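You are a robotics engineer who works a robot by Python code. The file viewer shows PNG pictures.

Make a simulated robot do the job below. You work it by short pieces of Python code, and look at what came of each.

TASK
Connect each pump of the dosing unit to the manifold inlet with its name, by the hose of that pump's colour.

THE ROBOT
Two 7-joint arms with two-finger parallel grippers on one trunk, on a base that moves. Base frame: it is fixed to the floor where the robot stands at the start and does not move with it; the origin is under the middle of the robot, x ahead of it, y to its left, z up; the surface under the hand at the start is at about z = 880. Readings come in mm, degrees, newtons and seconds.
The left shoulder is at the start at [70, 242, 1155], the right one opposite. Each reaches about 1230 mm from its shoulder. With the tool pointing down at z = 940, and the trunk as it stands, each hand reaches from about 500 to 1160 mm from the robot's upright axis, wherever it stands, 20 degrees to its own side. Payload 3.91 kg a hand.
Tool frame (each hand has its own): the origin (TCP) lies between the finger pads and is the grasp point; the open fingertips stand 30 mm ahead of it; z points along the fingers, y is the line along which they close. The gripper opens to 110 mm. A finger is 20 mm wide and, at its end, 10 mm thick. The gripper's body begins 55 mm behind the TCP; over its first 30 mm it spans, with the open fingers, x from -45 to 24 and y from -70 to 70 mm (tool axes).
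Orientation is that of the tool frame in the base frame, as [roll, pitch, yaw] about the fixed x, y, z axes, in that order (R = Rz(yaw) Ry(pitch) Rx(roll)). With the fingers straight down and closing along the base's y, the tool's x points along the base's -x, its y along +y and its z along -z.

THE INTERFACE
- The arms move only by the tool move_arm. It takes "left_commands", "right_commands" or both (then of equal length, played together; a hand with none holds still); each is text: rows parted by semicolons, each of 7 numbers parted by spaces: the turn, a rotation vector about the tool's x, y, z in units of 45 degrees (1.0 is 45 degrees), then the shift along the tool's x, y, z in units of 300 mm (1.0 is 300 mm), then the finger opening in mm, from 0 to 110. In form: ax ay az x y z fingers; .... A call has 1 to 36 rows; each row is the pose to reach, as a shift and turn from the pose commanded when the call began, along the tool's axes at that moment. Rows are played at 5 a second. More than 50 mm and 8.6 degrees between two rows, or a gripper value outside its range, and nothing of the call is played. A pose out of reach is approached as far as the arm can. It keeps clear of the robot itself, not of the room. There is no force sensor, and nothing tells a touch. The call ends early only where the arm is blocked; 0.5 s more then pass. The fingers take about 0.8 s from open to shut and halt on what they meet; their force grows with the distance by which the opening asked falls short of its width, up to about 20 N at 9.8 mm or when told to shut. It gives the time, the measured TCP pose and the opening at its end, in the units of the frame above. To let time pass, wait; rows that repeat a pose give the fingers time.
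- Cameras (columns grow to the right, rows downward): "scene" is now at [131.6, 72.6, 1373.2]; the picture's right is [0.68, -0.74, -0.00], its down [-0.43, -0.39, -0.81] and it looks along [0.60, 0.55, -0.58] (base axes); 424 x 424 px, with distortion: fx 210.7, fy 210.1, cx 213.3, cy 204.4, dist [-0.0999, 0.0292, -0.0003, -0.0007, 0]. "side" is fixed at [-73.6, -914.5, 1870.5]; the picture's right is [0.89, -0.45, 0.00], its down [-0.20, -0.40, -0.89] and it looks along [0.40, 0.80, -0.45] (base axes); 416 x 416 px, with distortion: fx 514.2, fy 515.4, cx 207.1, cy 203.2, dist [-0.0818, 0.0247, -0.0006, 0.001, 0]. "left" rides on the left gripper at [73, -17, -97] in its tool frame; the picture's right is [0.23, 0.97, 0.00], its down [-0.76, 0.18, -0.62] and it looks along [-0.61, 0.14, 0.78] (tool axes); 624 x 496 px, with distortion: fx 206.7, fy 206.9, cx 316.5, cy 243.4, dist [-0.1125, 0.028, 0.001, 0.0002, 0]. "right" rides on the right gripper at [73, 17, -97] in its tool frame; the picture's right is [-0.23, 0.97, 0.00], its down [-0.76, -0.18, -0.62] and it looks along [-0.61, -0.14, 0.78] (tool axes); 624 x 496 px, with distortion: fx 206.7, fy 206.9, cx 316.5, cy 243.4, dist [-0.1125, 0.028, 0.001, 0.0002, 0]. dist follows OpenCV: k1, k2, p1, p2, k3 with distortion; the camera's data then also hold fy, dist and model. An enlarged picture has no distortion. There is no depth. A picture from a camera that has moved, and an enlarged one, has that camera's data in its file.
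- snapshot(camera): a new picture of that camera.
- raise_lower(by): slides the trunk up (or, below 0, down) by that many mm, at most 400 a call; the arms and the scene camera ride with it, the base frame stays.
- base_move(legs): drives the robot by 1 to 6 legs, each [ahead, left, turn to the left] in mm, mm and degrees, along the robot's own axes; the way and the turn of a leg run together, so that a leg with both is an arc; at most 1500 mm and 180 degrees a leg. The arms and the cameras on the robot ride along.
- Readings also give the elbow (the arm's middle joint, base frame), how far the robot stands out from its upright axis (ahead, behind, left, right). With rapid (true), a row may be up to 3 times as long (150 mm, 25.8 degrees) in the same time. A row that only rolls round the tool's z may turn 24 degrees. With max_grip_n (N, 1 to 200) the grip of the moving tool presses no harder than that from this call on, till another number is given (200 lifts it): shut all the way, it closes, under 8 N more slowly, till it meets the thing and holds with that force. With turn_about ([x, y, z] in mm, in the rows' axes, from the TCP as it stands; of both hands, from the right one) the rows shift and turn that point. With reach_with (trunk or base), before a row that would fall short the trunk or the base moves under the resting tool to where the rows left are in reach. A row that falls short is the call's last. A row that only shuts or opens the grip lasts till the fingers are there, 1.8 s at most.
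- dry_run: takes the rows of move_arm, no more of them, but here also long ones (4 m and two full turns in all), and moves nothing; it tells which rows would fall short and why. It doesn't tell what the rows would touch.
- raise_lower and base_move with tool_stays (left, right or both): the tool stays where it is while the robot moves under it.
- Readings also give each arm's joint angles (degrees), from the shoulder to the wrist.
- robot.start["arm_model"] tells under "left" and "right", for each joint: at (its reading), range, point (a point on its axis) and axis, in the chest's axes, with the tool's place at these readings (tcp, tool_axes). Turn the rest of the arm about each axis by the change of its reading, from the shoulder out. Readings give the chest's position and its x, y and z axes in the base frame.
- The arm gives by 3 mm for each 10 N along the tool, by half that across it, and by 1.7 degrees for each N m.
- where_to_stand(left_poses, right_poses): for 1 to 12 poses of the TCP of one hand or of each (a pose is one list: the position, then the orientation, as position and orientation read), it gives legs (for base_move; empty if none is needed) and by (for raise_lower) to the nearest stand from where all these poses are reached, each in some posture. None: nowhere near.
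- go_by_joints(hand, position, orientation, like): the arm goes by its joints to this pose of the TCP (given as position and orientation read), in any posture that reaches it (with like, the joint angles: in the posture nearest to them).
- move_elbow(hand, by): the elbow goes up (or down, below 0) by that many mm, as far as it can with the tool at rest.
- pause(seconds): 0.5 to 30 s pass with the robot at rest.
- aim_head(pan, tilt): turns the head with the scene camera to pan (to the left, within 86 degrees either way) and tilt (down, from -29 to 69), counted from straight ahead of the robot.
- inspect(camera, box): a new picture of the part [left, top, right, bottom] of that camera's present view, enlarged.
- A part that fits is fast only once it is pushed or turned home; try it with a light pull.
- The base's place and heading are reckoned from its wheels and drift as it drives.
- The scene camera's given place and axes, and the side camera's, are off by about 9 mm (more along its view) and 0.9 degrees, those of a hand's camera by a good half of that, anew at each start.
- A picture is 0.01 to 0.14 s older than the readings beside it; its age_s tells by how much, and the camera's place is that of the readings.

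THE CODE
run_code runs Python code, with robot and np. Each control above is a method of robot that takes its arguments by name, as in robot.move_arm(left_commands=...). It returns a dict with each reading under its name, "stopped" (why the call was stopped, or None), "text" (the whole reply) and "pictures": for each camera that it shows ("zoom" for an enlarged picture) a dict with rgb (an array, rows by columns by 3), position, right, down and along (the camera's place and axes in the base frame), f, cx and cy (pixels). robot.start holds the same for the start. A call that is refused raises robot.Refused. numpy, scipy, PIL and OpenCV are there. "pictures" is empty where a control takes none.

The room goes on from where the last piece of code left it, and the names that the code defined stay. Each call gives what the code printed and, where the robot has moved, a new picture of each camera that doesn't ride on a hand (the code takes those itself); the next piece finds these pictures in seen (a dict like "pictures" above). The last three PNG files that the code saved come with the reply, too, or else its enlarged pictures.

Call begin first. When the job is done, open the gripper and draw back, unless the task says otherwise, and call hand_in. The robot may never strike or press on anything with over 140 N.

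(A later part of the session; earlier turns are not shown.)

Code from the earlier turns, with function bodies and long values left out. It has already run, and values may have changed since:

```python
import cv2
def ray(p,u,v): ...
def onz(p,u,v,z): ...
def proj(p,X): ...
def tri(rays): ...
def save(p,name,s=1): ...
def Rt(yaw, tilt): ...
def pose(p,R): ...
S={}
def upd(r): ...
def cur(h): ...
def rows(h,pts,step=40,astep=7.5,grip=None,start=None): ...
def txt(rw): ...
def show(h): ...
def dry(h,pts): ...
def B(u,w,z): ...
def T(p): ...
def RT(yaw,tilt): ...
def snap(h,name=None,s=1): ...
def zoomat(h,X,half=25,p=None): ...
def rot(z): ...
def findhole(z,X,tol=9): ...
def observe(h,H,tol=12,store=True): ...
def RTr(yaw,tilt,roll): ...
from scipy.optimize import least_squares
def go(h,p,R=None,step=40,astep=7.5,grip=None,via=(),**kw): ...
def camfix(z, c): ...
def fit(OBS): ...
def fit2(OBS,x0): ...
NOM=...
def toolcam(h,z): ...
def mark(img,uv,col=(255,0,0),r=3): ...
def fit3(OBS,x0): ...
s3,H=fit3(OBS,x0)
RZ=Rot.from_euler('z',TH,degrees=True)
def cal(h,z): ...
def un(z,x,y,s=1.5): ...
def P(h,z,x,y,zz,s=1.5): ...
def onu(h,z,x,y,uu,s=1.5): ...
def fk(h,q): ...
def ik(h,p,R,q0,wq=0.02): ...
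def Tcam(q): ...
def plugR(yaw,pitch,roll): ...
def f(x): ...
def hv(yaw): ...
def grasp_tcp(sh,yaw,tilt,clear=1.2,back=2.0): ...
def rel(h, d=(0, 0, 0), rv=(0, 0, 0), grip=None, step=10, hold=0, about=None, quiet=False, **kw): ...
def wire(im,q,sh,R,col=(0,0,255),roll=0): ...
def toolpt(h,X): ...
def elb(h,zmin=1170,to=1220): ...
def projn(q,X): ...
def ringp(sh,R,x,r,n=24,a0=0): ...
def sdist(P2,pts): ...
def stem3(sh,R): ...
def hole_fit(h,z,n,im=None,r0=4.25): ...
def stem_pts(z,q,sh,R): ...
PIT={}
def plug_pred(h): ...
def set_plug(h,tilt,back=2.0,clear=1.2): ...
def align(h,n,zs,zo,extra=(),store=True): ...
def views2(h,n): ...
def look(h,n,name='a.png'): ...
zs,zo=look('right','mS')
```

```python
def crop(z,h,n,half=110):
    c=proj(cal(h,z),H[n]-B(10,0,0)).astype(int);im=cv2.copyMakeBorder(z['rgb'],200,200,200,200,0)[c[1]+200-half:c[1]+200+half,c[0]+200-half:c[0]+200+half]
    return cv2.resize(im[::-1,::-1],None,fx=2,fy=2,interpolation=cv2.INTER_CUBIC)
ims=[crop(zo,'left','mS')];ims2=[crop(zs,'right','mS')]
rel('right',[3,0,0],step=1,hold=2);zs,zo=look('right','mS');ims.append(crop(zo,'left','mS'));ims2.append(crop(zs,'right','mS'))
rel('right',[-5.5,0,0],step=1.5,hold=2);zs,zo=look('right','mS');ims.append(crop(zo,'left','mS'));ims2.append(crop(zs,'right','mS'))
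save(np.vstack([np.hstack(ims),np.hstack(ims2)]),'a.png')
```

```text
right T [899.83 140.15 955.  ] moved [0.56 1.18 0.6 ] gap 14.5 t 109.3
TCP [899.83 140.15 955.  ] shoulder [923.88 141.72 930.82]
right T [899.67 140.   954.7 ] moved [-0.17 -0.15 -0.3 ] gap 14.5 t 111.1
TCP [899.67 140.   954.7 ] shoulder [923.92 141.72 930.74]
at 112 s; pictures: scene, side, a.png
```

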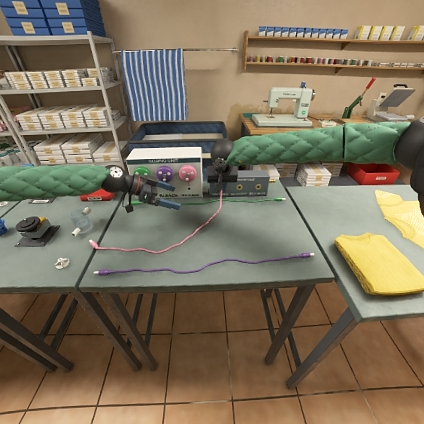

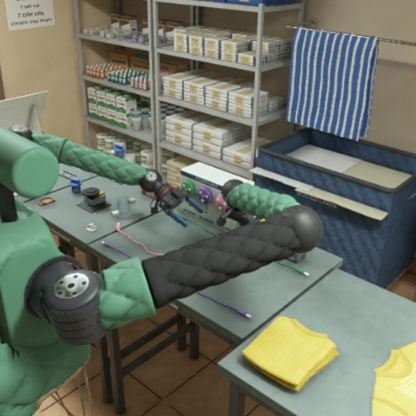

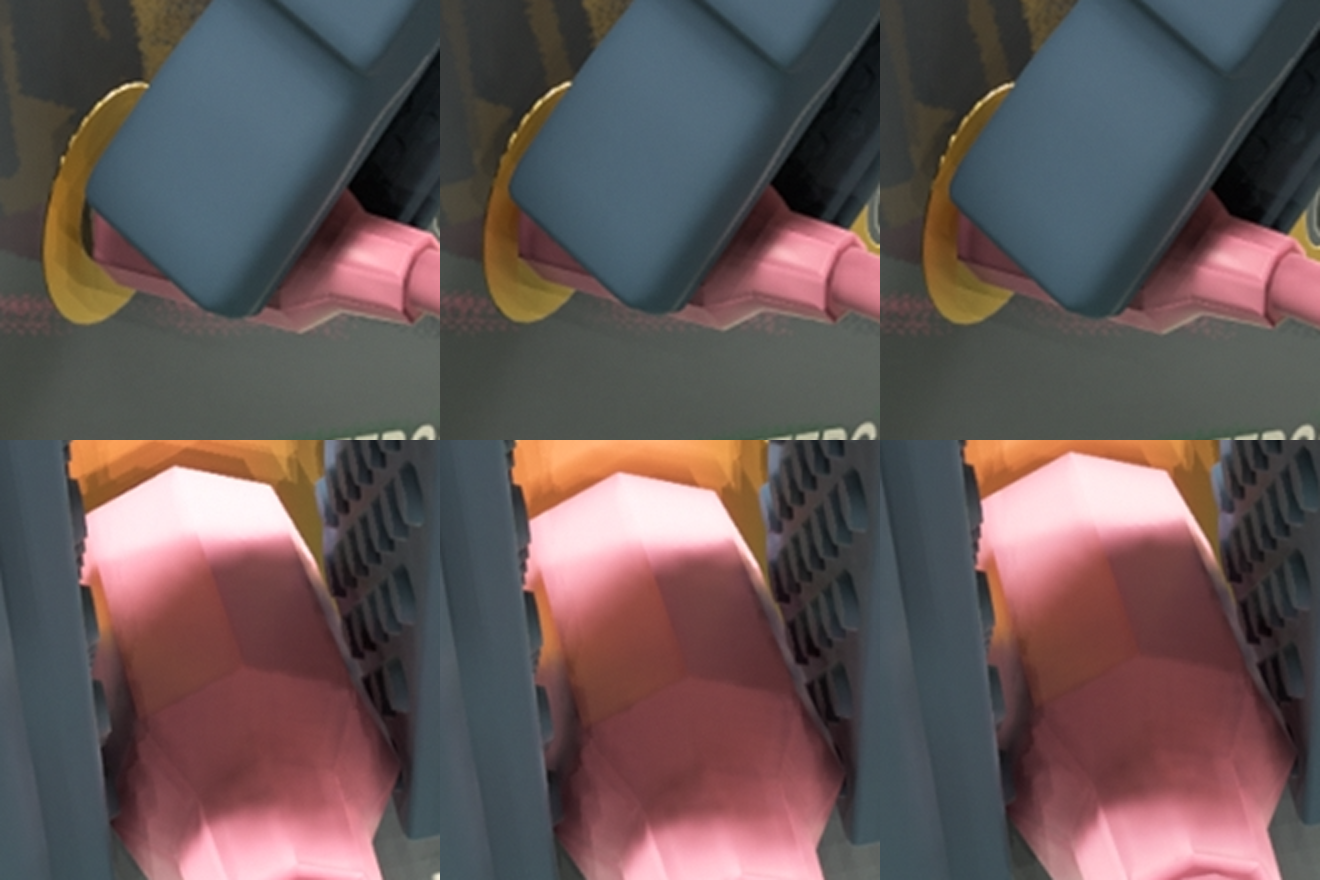

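```python
ims=[crop(zo,'left','mS')]
rel('right',[9,0,0],step=1.5,hold=3);zs,zo=look('right','mS');ims.append(crop(zo,'left','mS'))
rel('right',[-9.5,0,0],step=1.5,hold=3);zs,zo=look('right','mS');ims.append(crop(zo,'left','mS'))
rel('right',[4,0,0],step=1.5)
save(np.hstack(ims),'a.png')
```

```text
right T [901.09 137.85 955.9 ] moved [ 1.42 -2.16  1.2 ] gap 14.6 t 113.5
TCP [901.31 137.87 955.9 ] shoulder [925.15 139.42 931.51]
right T [900.71 137.99 955.4 ] moved [-0.6   0.12 -0.5 ] gap 14.5 t 116.1
TCP [900.71 137.99 955.4 ] shoulder [925.14 139.55 931.6 ]
right T [900.84 138.05 955.5 ] moved [0.13 0.06 0.1 ] gap 14.6 t 117.4
at 117 s; pictures: scene, side, a.png
```

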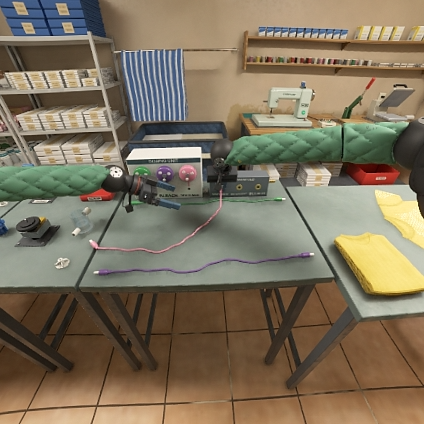

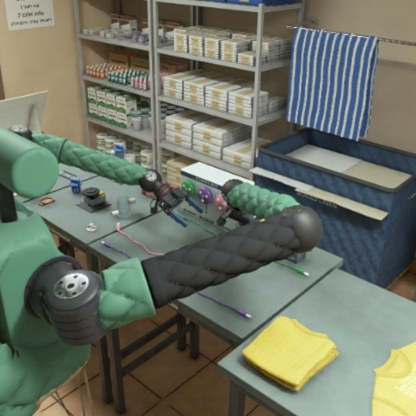

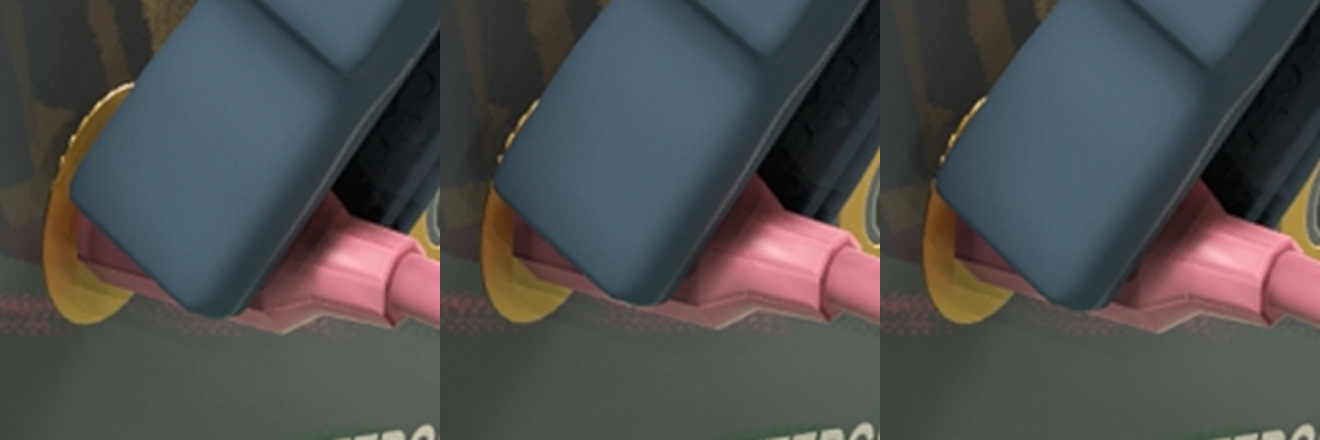

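```python
rel('right',grip=34,hold=3)
rel('right',[-30,0,45],step=10)
zo=zoomat('left',H['mS']-B(12,0,0),30);save(rot(zo),'a.png',1.5)
go('right',B(800,20,1040),RT(0,30),grip=60)
go('left',B(720,430,1060),RT(-20,35));elb('left')
b=robot.inspect(camera='scene',box=[60,130,340,300])['pictures']['zoom'];save(b,'b.png',2)
```

```text
right T [901.79 139.4  954.8 ] moved [ 0.95  1.35 -0.7 ] gap 33.8 t 118.8
right T [871.41 139.54 999.2 ] moved [-30.38   0.14  44.4 ] gap 33.8 t 120.5
right T [ 798.56   17.37 1038.6 ] err [-1.44 -2.63 -1.4 ] gap 59.8 j [ 111.   45. -110.  114. -108.   68. -107.] t 122.3
left T [ 721.48  429.96 1061.1 ] err [ 1.48 -0.04  1.1 ] gap 109.8 j [ 133.   56. -133.  127.   74.  -49.   57.] t 124.7
elbow [ 345.  871. 1365.] [ 133.   56. -133.  127.   74.  -49.   57.]
at 125 s; pictures: scene, side, a.png, b.png
```

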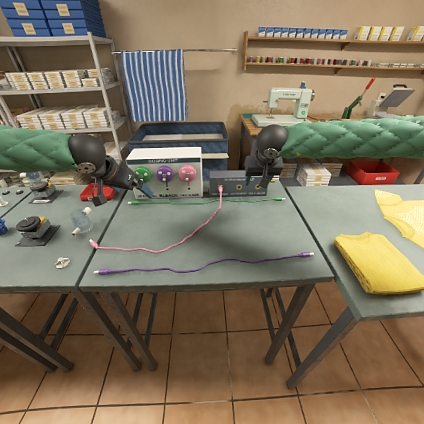

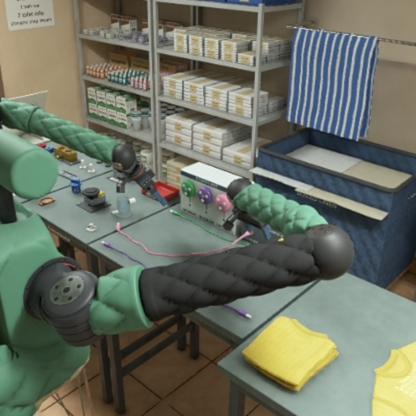

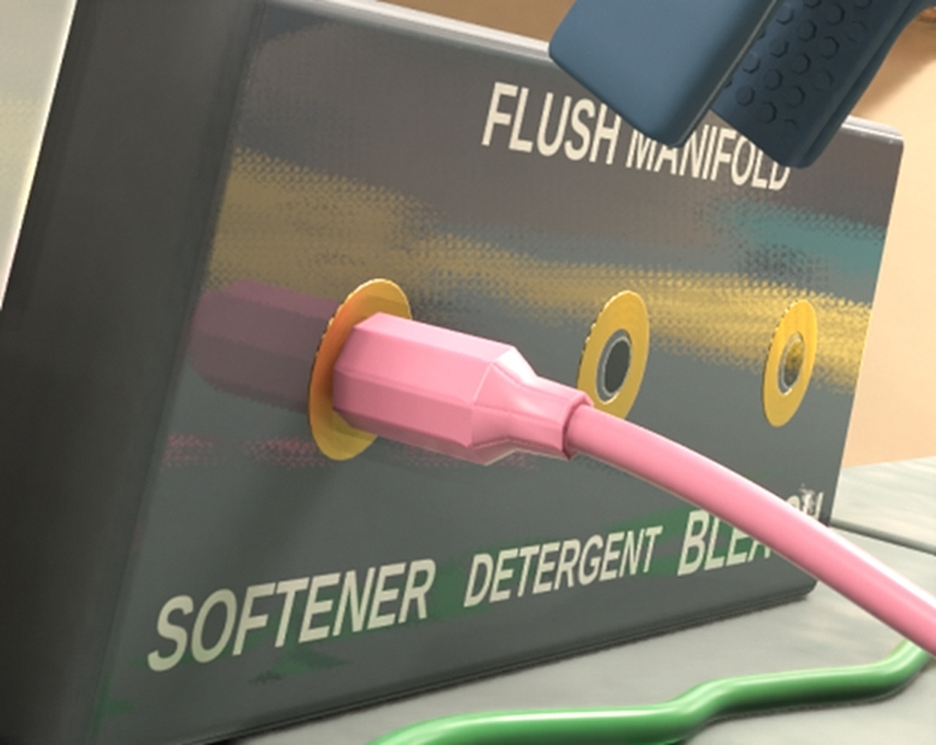

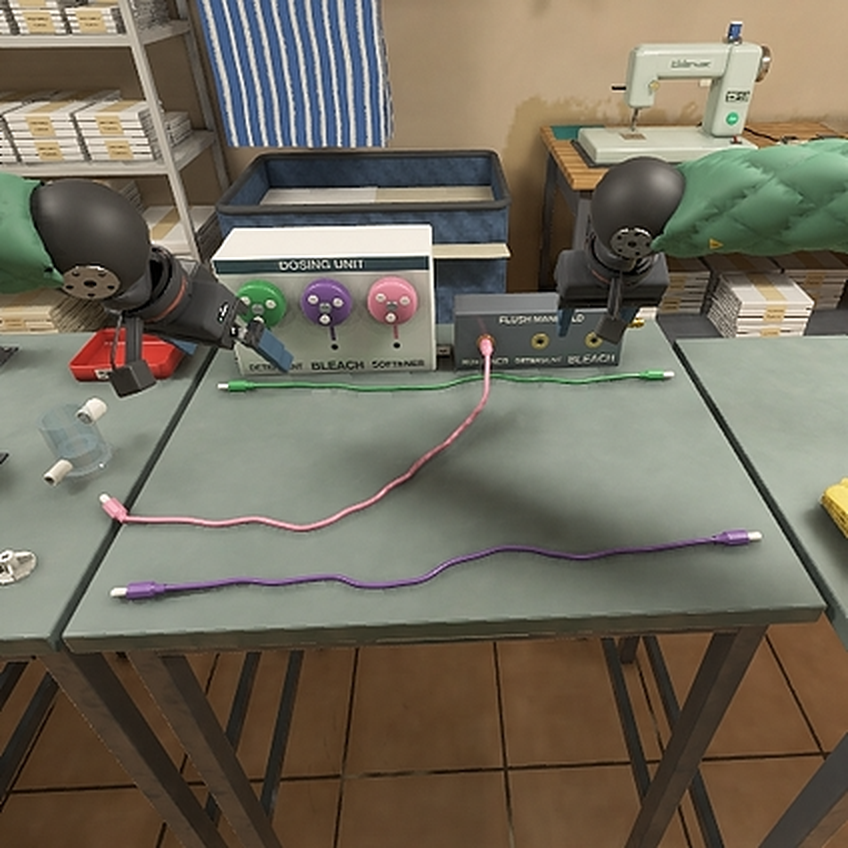

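```python
X=T(onz(b,113/2,508/2,888));print(X)
go('left',B(620,540,1010),RT(55,25));elb('left')
upd(robot.pause(seconds=0.7))
z=zoomat('left',B(*X),50);save(rot(z),'a.png',1.5);snap('left','b.png')
sc=robot.inspect(camera='scene',box=[75,220,130,265])['pictures']['zoom'];save(sc,'c.png',1.5)
```

```text
[642.8  576.84 888.  ]
left T [ 622.09  540.75 1010.  ] err [2.09 0.75 0.  ] gap 109.8 j [ 124.   63. -125.  133.   76.  -90.  124.] t 127.3
elbow [ 332.  906. 1292.] [ 124.   63. -125.  133.   76.  -90.  124.]
at 128 s; pictures: scene, side, a.png, b.png, c.png
```

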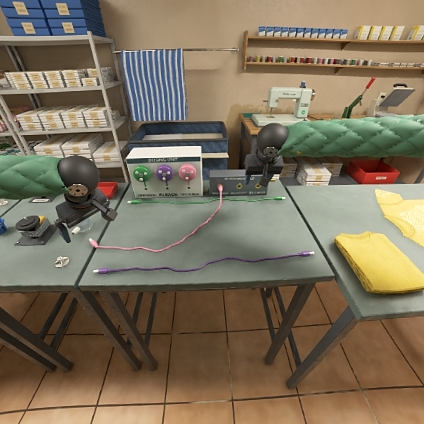

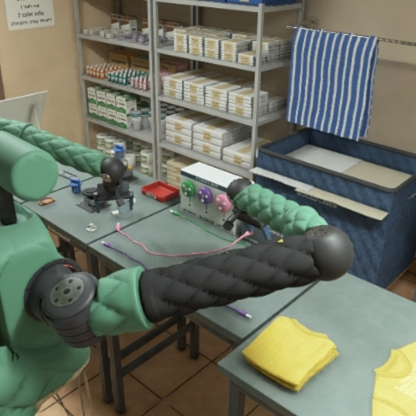

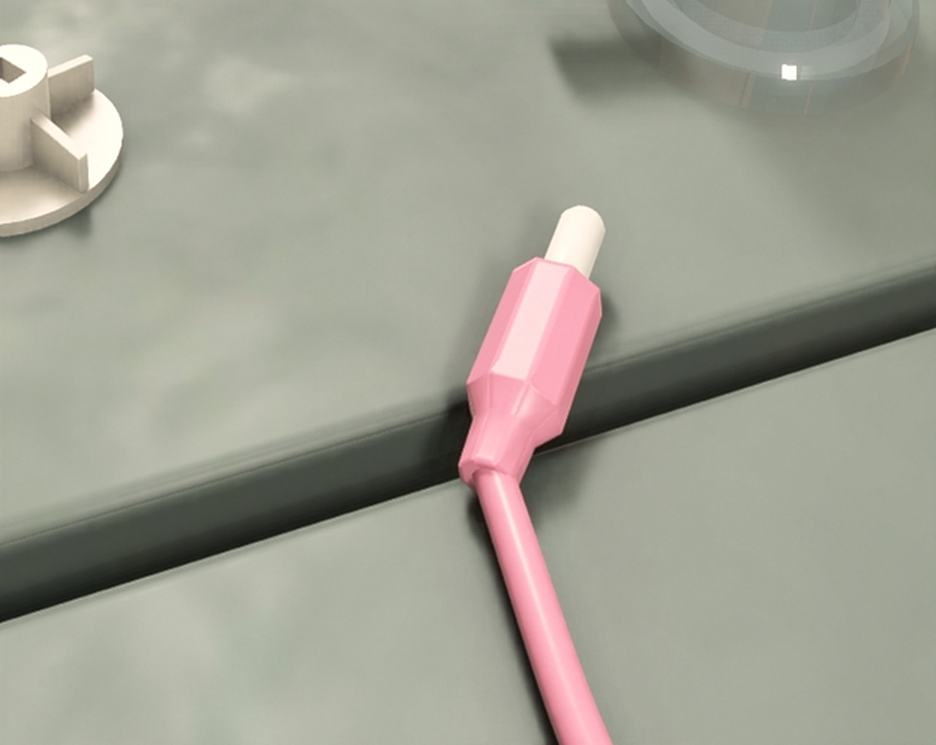

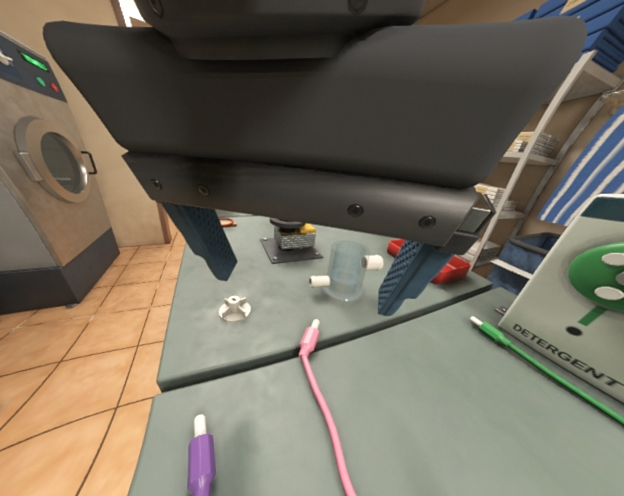

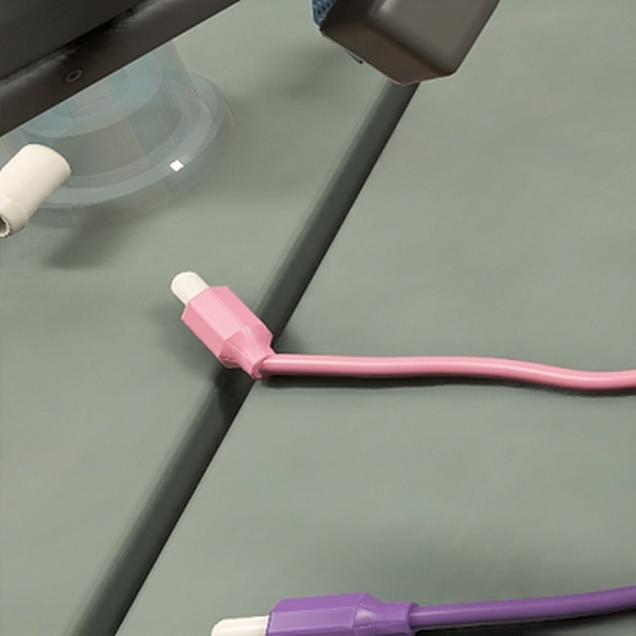

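```python
def fitplug(h,z,fr,bk,x0,k0=0,s=1.5,zw=3,name='fit.png'):
    q=Tcam(cal(h,z))
    def f(x):
        R=plugR(*x[3:6]);o=[]
        for ring,xx in((fr,0),(bk,-22)):
            for i,uv in enumerate(ring):
                if uv is None: continue
                a=np.radians(45*(i+k0));X=x[:3]+R.apply([xx,8*np.cos(a),8*np.sin(a)])
                o+=list(proj(q,X)-un(z,*uv,s))
        return o+[(x[2]-888)*zw]
    r=least_squares(f,x0);print('plug',r.x,'res',np.std(r.fun))
    im=z['rgb'].copy();wire(im,q,r.x[:3],plugR(*r.x[3:6]));save(im[::-1,::-1].copy(),name,1.5);return r.x
px_=fitplug('left',z,[(514,269),(537,257),(573,266),(600,290),(602,312)],[(467,386),(492,374),(527,381),(558,407),(561,433)],[640,580,888,45,0,0],k0=1,zw=0.5)
print('housing',P('left',z,775,112,880),'impeller',P('left',z,120,150,882))
```

```text
plug [666.16 583.88 887.23  48.4    7.27 -31.83] res 0.6239186783911698
housing [731.56 618.06 880.  ] impeller [604.5  642.98 882.  ]
at 128 s; pictures: fit.png
```

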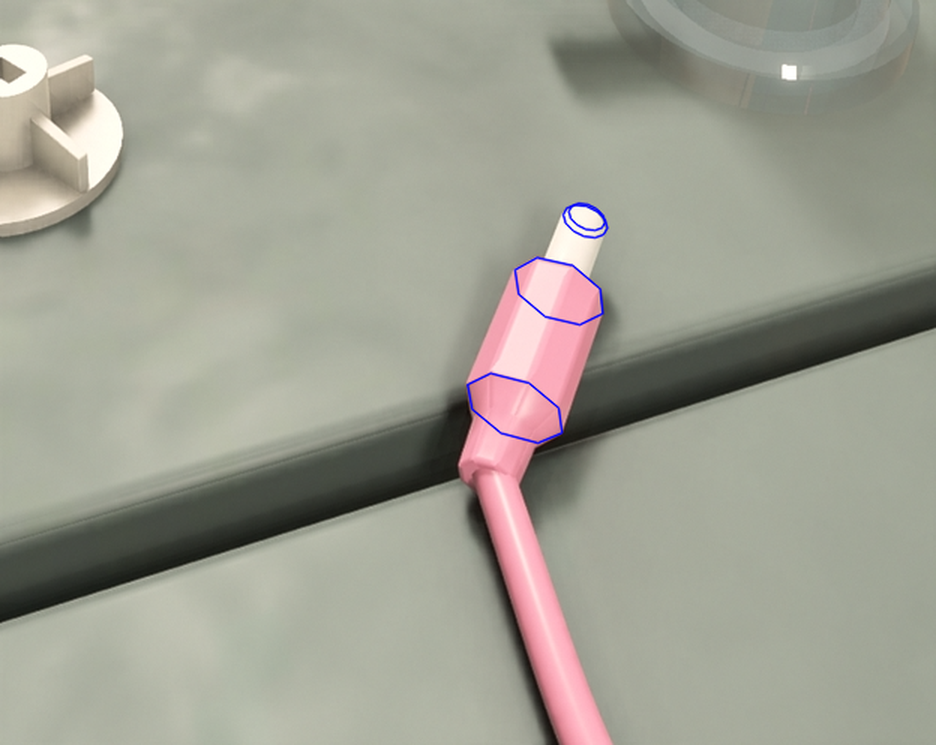

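```python
def grasp_gen(sh,yaw,pitch,tilt,clear=1.0,back=2.0):
    Rp=plugR(yaw,pitch,0);R=Rp*Rt(0,tilt);ax=Rp.apply([1,0,0]);up=Rp.apply([0,0,1])
    t=np.array(sh,float)-ax*(back+R.apply([-10,0,30])@ax)
    low=min((t+R.apply([sx*10,0,30]))[2] for sx in(1,-1))
    t=t+up*(880+clear-low)/up[2]
    return t,R,(R.inv().apply(np.array(sh)-t),R.inv()*Rp)
sh=np.array([665.5,583.2,888.2])
g,Rg,PIT['left']=grasp_gen(sh,48.4,7,41);print(g,PIT['left'][0])
dry('left',[(B(*(g+[0,0,25])),RZ*Rg),(B(*g),RZ*Rg)])
go('left',B(*(g+[0,0,25])),RZ*Rg,grip=36,step=20);elb('left')
upd(robot.pause(seconds=0.7));print(T(cur('left')[0]),T(H['mS']))
z=zoomat('left',B(*(sh+[-8,-8,6])),42);im=z['rgb'].copy();wire(im,Tcam(cal('left',z)),sh,plugR(48.4,7,-31.8));save(im[::-1,::-1].copy(),'a.png',1.5);save(rot(z),'b.png',1.5)
```

```text
[644.29 559.31 908.51] [-6.28 -0.   37.32]
every row is in reach
left T [640.19 559.6  931.9 ] err [-4.11  0.29 -1.61] gap 36.1 j [ 111.   60. -128.  135.   44.  -98.  128.] t 129.6
elbow [ 379.  892. 1245.] [ 111.   60. -128.  135.   44.  -98.  128.]
[640.5  559.59 931.8 ] [923.76 139.17 929.72]
at 130 s; pictures: scene, side, a.png, b.png
```

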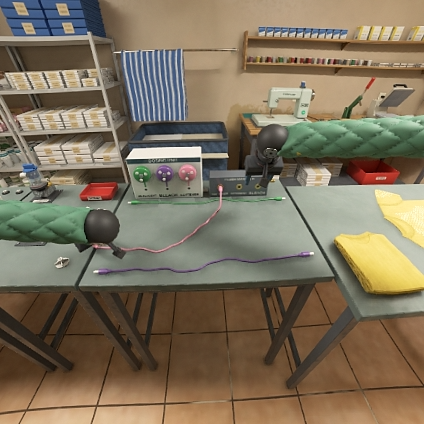

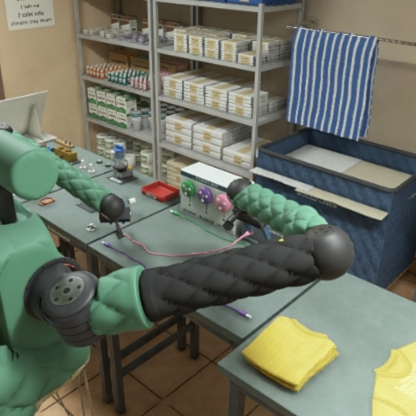

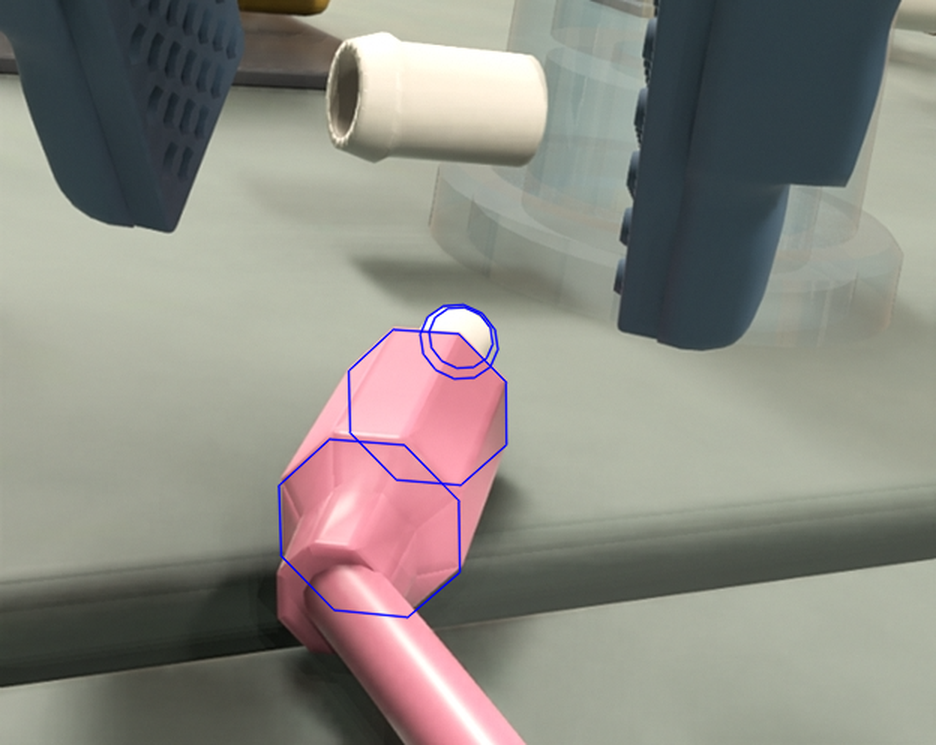

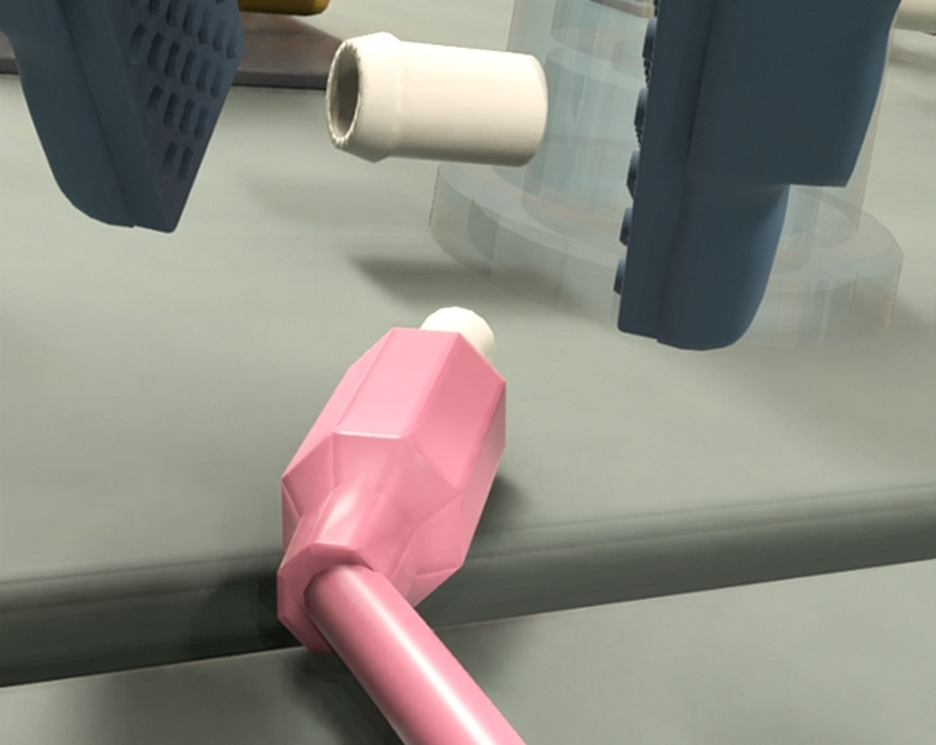

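```python
def est(h):
    p=snap(h);t,R=cur(h);tc=p['position']-R.apply(NOM[h][0]);print('read',T(t),'cam',T(tc));return T((t+tc)/2)
px_=fitplug('left',z,[None,(391,327),(458,332),(505,380),(506,445)],[(282,479),(334,433),(406,437),(460,492),(461,563)],[665,583,888,48,5,-30],k0=1,zw=1)
g,Rg,PIT['left']=grasp_gen(px_[:3],48.4,7,41);print(g)
rel('left',g-est('left')+[0,0,3],step=6)
upd(robot.pause(seconds=0.5))
e=est('left');print(g-e)
z=zoomat('left',B(*(sh+[-8,-8,6])),42);save(rot(z),'a.png',1.5)
```

```text
plug [666.17 584.28 887.82  48.8    5.73 -32.05] res 0.6216867862463032
[644.93 560.36 908.51]
read [640.5  559.59 931.8 ] cam [642.41 560.23 931.84]
left T [647.39 558.54 911.3 ] moved [  6.88  -1.05 -20.5 ] gap 36.1 t 131.9
read [647.48 558.5  911.3 ] cam [646.91 560.22 910.74]
[-2.26  1.   -2.52]
at 132 s; pictures: scene, side, fit.png, a.png
```

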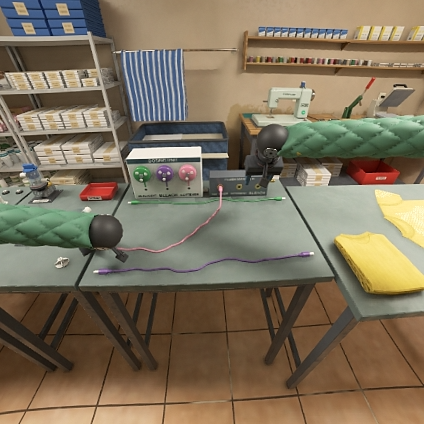

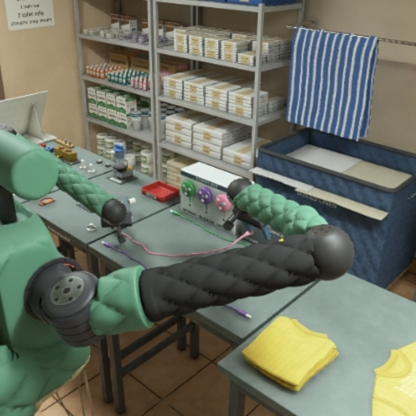

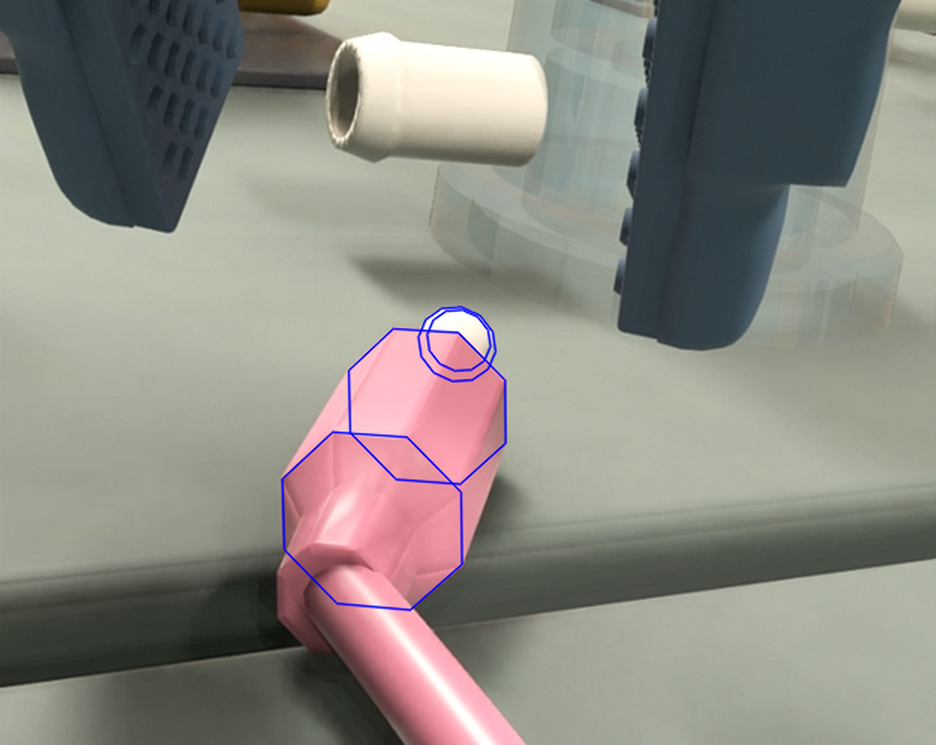

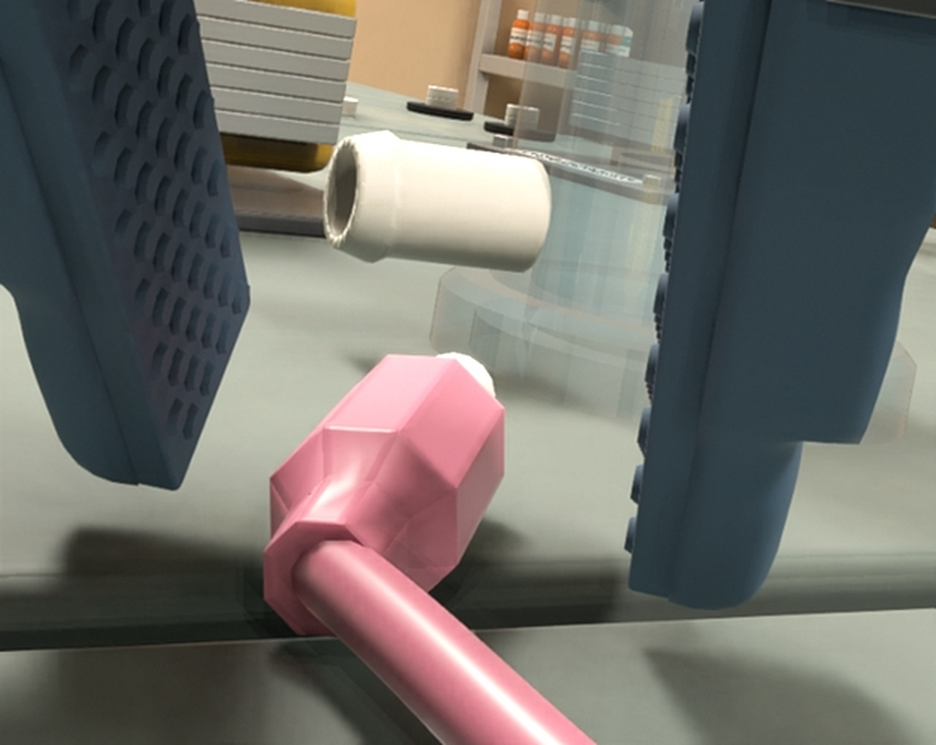

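```python
rel('left',g-e,step=3)
rel('left',grip=0,hold=5);est('left')
rel('left',[0,-5,45],step=8)
z=zoomat('left',toolpt('left',PIT['left'][0]),42);save(rot(z),'a.png',1.5)
im=z['rgb'].copy();wire(im,Tcam(cal('left',z)),*plug_pred('left'),roll=13);save(im[::-1,::-1].copy(),'b.png',1.5)
```

```text
left T [643.09 560.73 908.6 ] moved [-4.39  2.23 -2.7 ] gap 36.1 t 133.1
left T [642.69 560.24 908.9 ] moved [-0.4  -0.49  0.3 ] gap 14.7 t 134.9
read [642.69 560.24 908.9 ] cam [643.51 560.02 908.64]
left T [644.72 556.89 956.1 ] moved [ 2.03 -3.35 47.2 ] gap 14.7 t 136.6
at 137 s; pictures: scene, side, a.png, b.png
```

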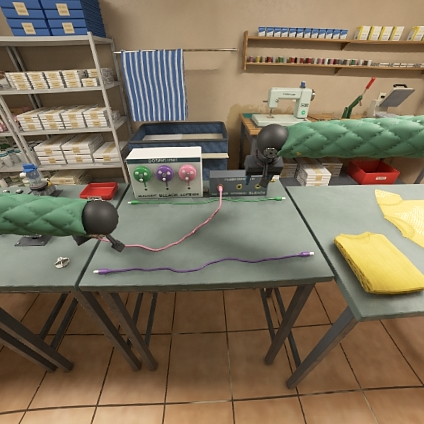

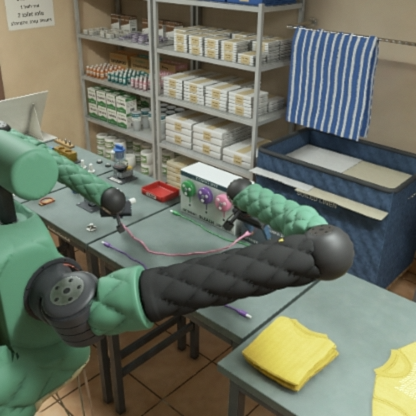

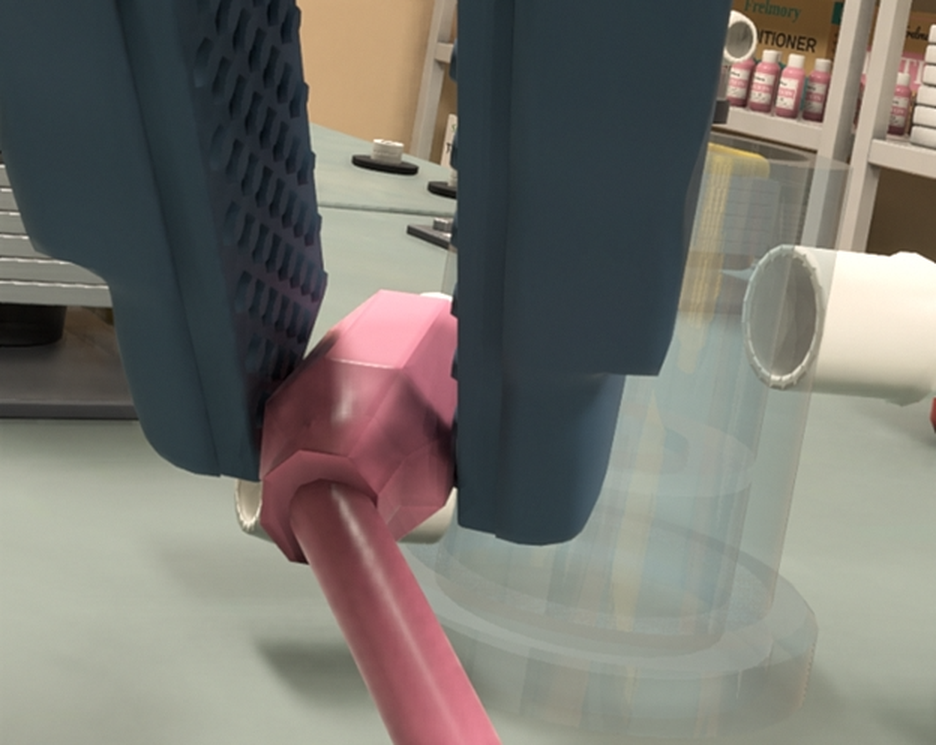

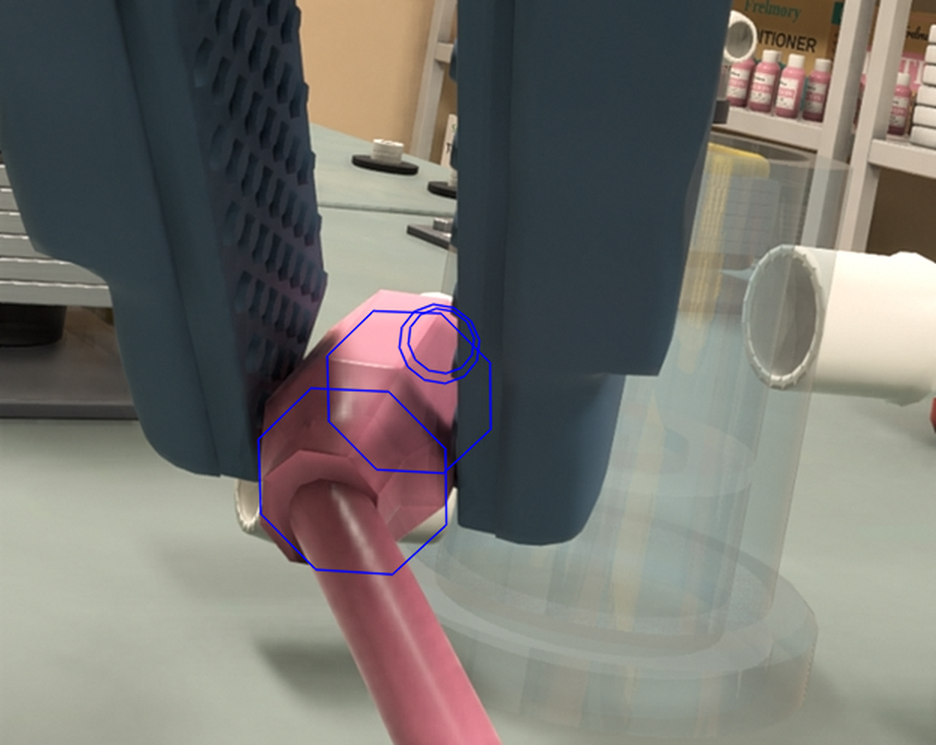

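```python
go('right',B(740,-40,1100),RT(10,40))
def preins(h,n,gap=20):
    sh,Rp=PIT[h];R=RZ*Rp.inv();return H[n]-B(16+gap,0,0)-R.apply(sh),R
p,R=preins('left','pS');p[2]-=2;print(T(p))
go('left',B(720,420,975),RT(25,43),step=20,astep=5);elb('left')
go('left',p,R,via=[(B(810,280,960),R)],step=20,astep=5);elb('left')
q0=np.array(S['right_joint angles'])
for like in([103,54,-116,109,-35,23,-160],[103,54,-116,109,110,-35,-30]):
  for yaw,tl in((50,60),(70,60)):
    q1,e=ik('right',B(760,0,1080),RT(yaw,tl),like);print(yaw,q1.round(0),round(e,1),[T(fk('right',q0+(q1-q0)*a)[0]).round(0).tolist() for a in(0,.25,.5,.75,1)])
```

```text
right T [ 739.62  -39.85 1101.1 ] err [-0.38  0.15  1.1 ] gap 59.8 j [ 116.   57. -109.  125. -113.   63. -116.] t 137.8
[858.66 269.15 952.16]
left T [718.02 420.15 975.3 ] err [-1.98  0.15  0.3 ] gap 14.7 j [ 112.   49. -121.  129.   50.  -84.  113.] t 140.6
elbow [ 454.  820. 1287.] [ 112.   49. -121.  129.   50.  -84.  113.]
left T [861.95 267.84 948.1 ] err [ 3.28 -1.3  -4.06] gap 14.7 j [ 106.   34. -117.  108.   52.  -62.   91.] t 143.6
elbow [ 549.  702. 1270.] [ 106.   34. -117.  108.   52.  -62.   91.]
50 [ 112.   60. -115.  120.  -96.   20. -165.] 0.0 [[732.0, -46.0, 1108.0], [737.0, -29.0, 1092.0], [743.0, -14.0, 1083.0], [751.0, -4.0, 1079.0], [760.0, -0.0, 1080.0]]
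70 [ 131.   49. -144.  113. -161.  -21. -103.] 15.9 [[732.0, -46.0, 1108.0], [780.0, -18.0, 1114.0], [800.0, 5.0, 1116.0], [792.0, 16.0, 1105.0], [762.0, 4.0, 1078.0]]
50 [ 106.   61. -107.  120.   83.  -24.   13.] 0.0 [[732.0, -46.0, 1108.0], [657.0, 50.0, 1102.0], [675.0, 85.0, 1174.0], [752.0, 44.0, 1173.0], [760.0, -0.0, 1080.0]]
70 [ 100.   60. -101.  112.  128.  -33.  -40.] 0.0 [[732.0, -46.0, 1108.0], [659.0, 61.0, 1119.0], [720.0, 73.0, 1206.0], [806.0, 11.0, 1161.0], [760.0, 0.0, 1080.0]]
at 144 s; pictures: scene, side
```

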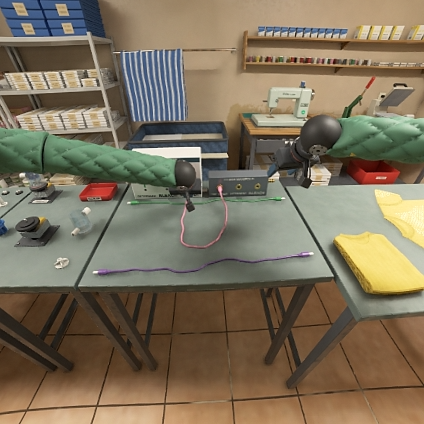

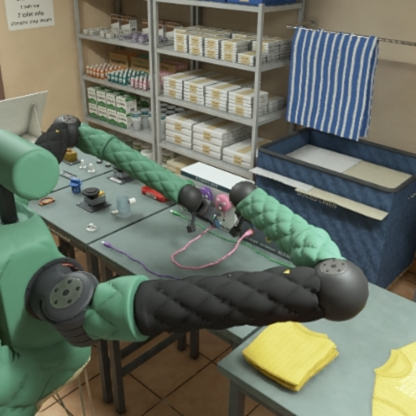

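```python
def gj(h,p,R,like):
    r=upd(robot.go_by_joints(hand=h,position=list(map(float,p)),orientation=list(map(float,R.as_euler('xyz',degrees=True))),like=list(map(float,like))));show(h)
gj('right',B(760,0,1080),RT(70,60),[100,60,-101,112,128,-33,-40])
go('right',B(810,85,1000),RT(72,58),step=20,grip=110);elb('right')
zs,zo=look('left','pS');snap('right','b.png')
```

```text
right [ 708.9  273.6 1080. ] [179.9  59.9 -88.9] gap 59.8 j [ 95.1  61.8 -94.4 113.4 123.4 -34.8 -37.3] elb [ 501.7 -351.2 1190.1] t 151.4
right T [ 810.81   85.53 1002.2 ] err [0.81 0.53 2.2 ] gap 110.2 j [ 91.  50. -97. 106. 119. -30. -37.] t 153.3
elbow [ 432. -439. 1222.] [ 100.   49. -109.  106.  131.  -25.  -45.]
TCP [862.04 267.81 947.8 ] shoulder [891.27 267.91 923.37]
at 155 s; pictures: scene, side, a.png, b.png
```

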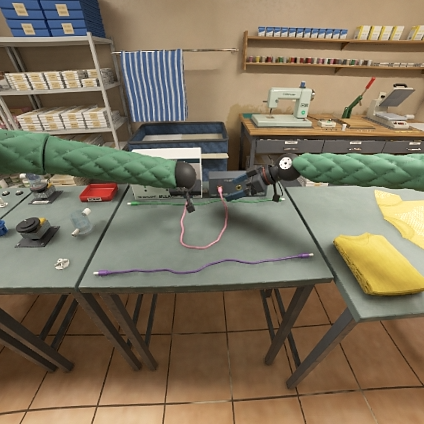

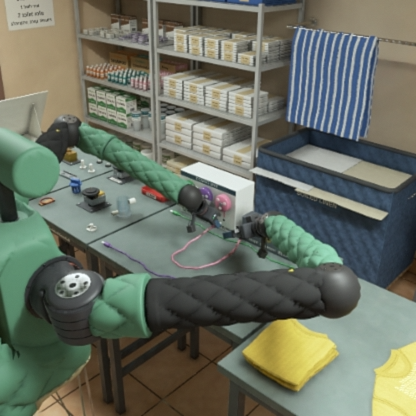

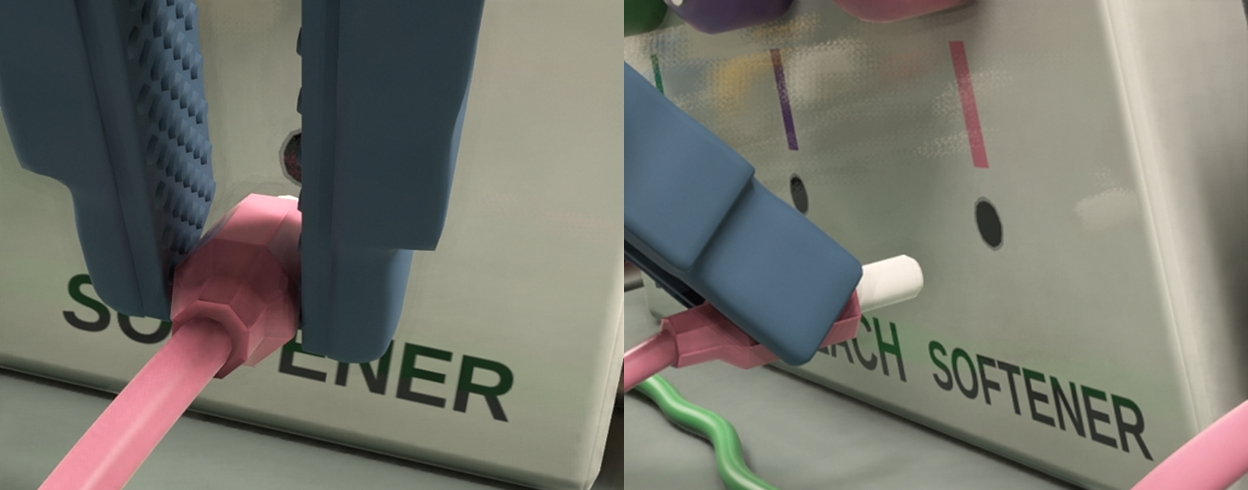

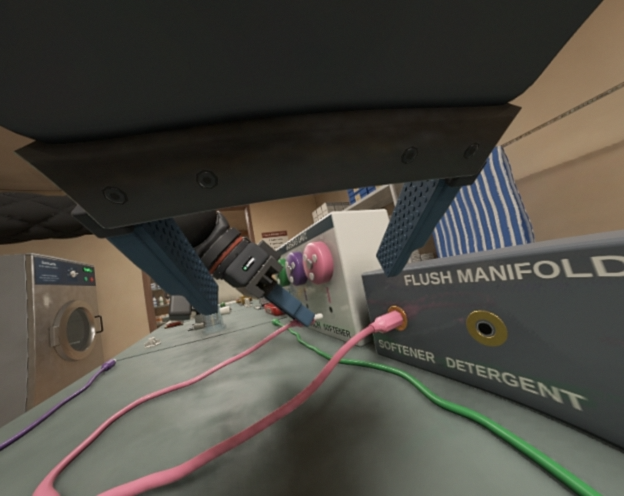

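```python
save(rot(zs),'a.png',2);save(rot(zo),'b.png',2)
```

```text
at 155 s; pictures: a.png, b.png
```

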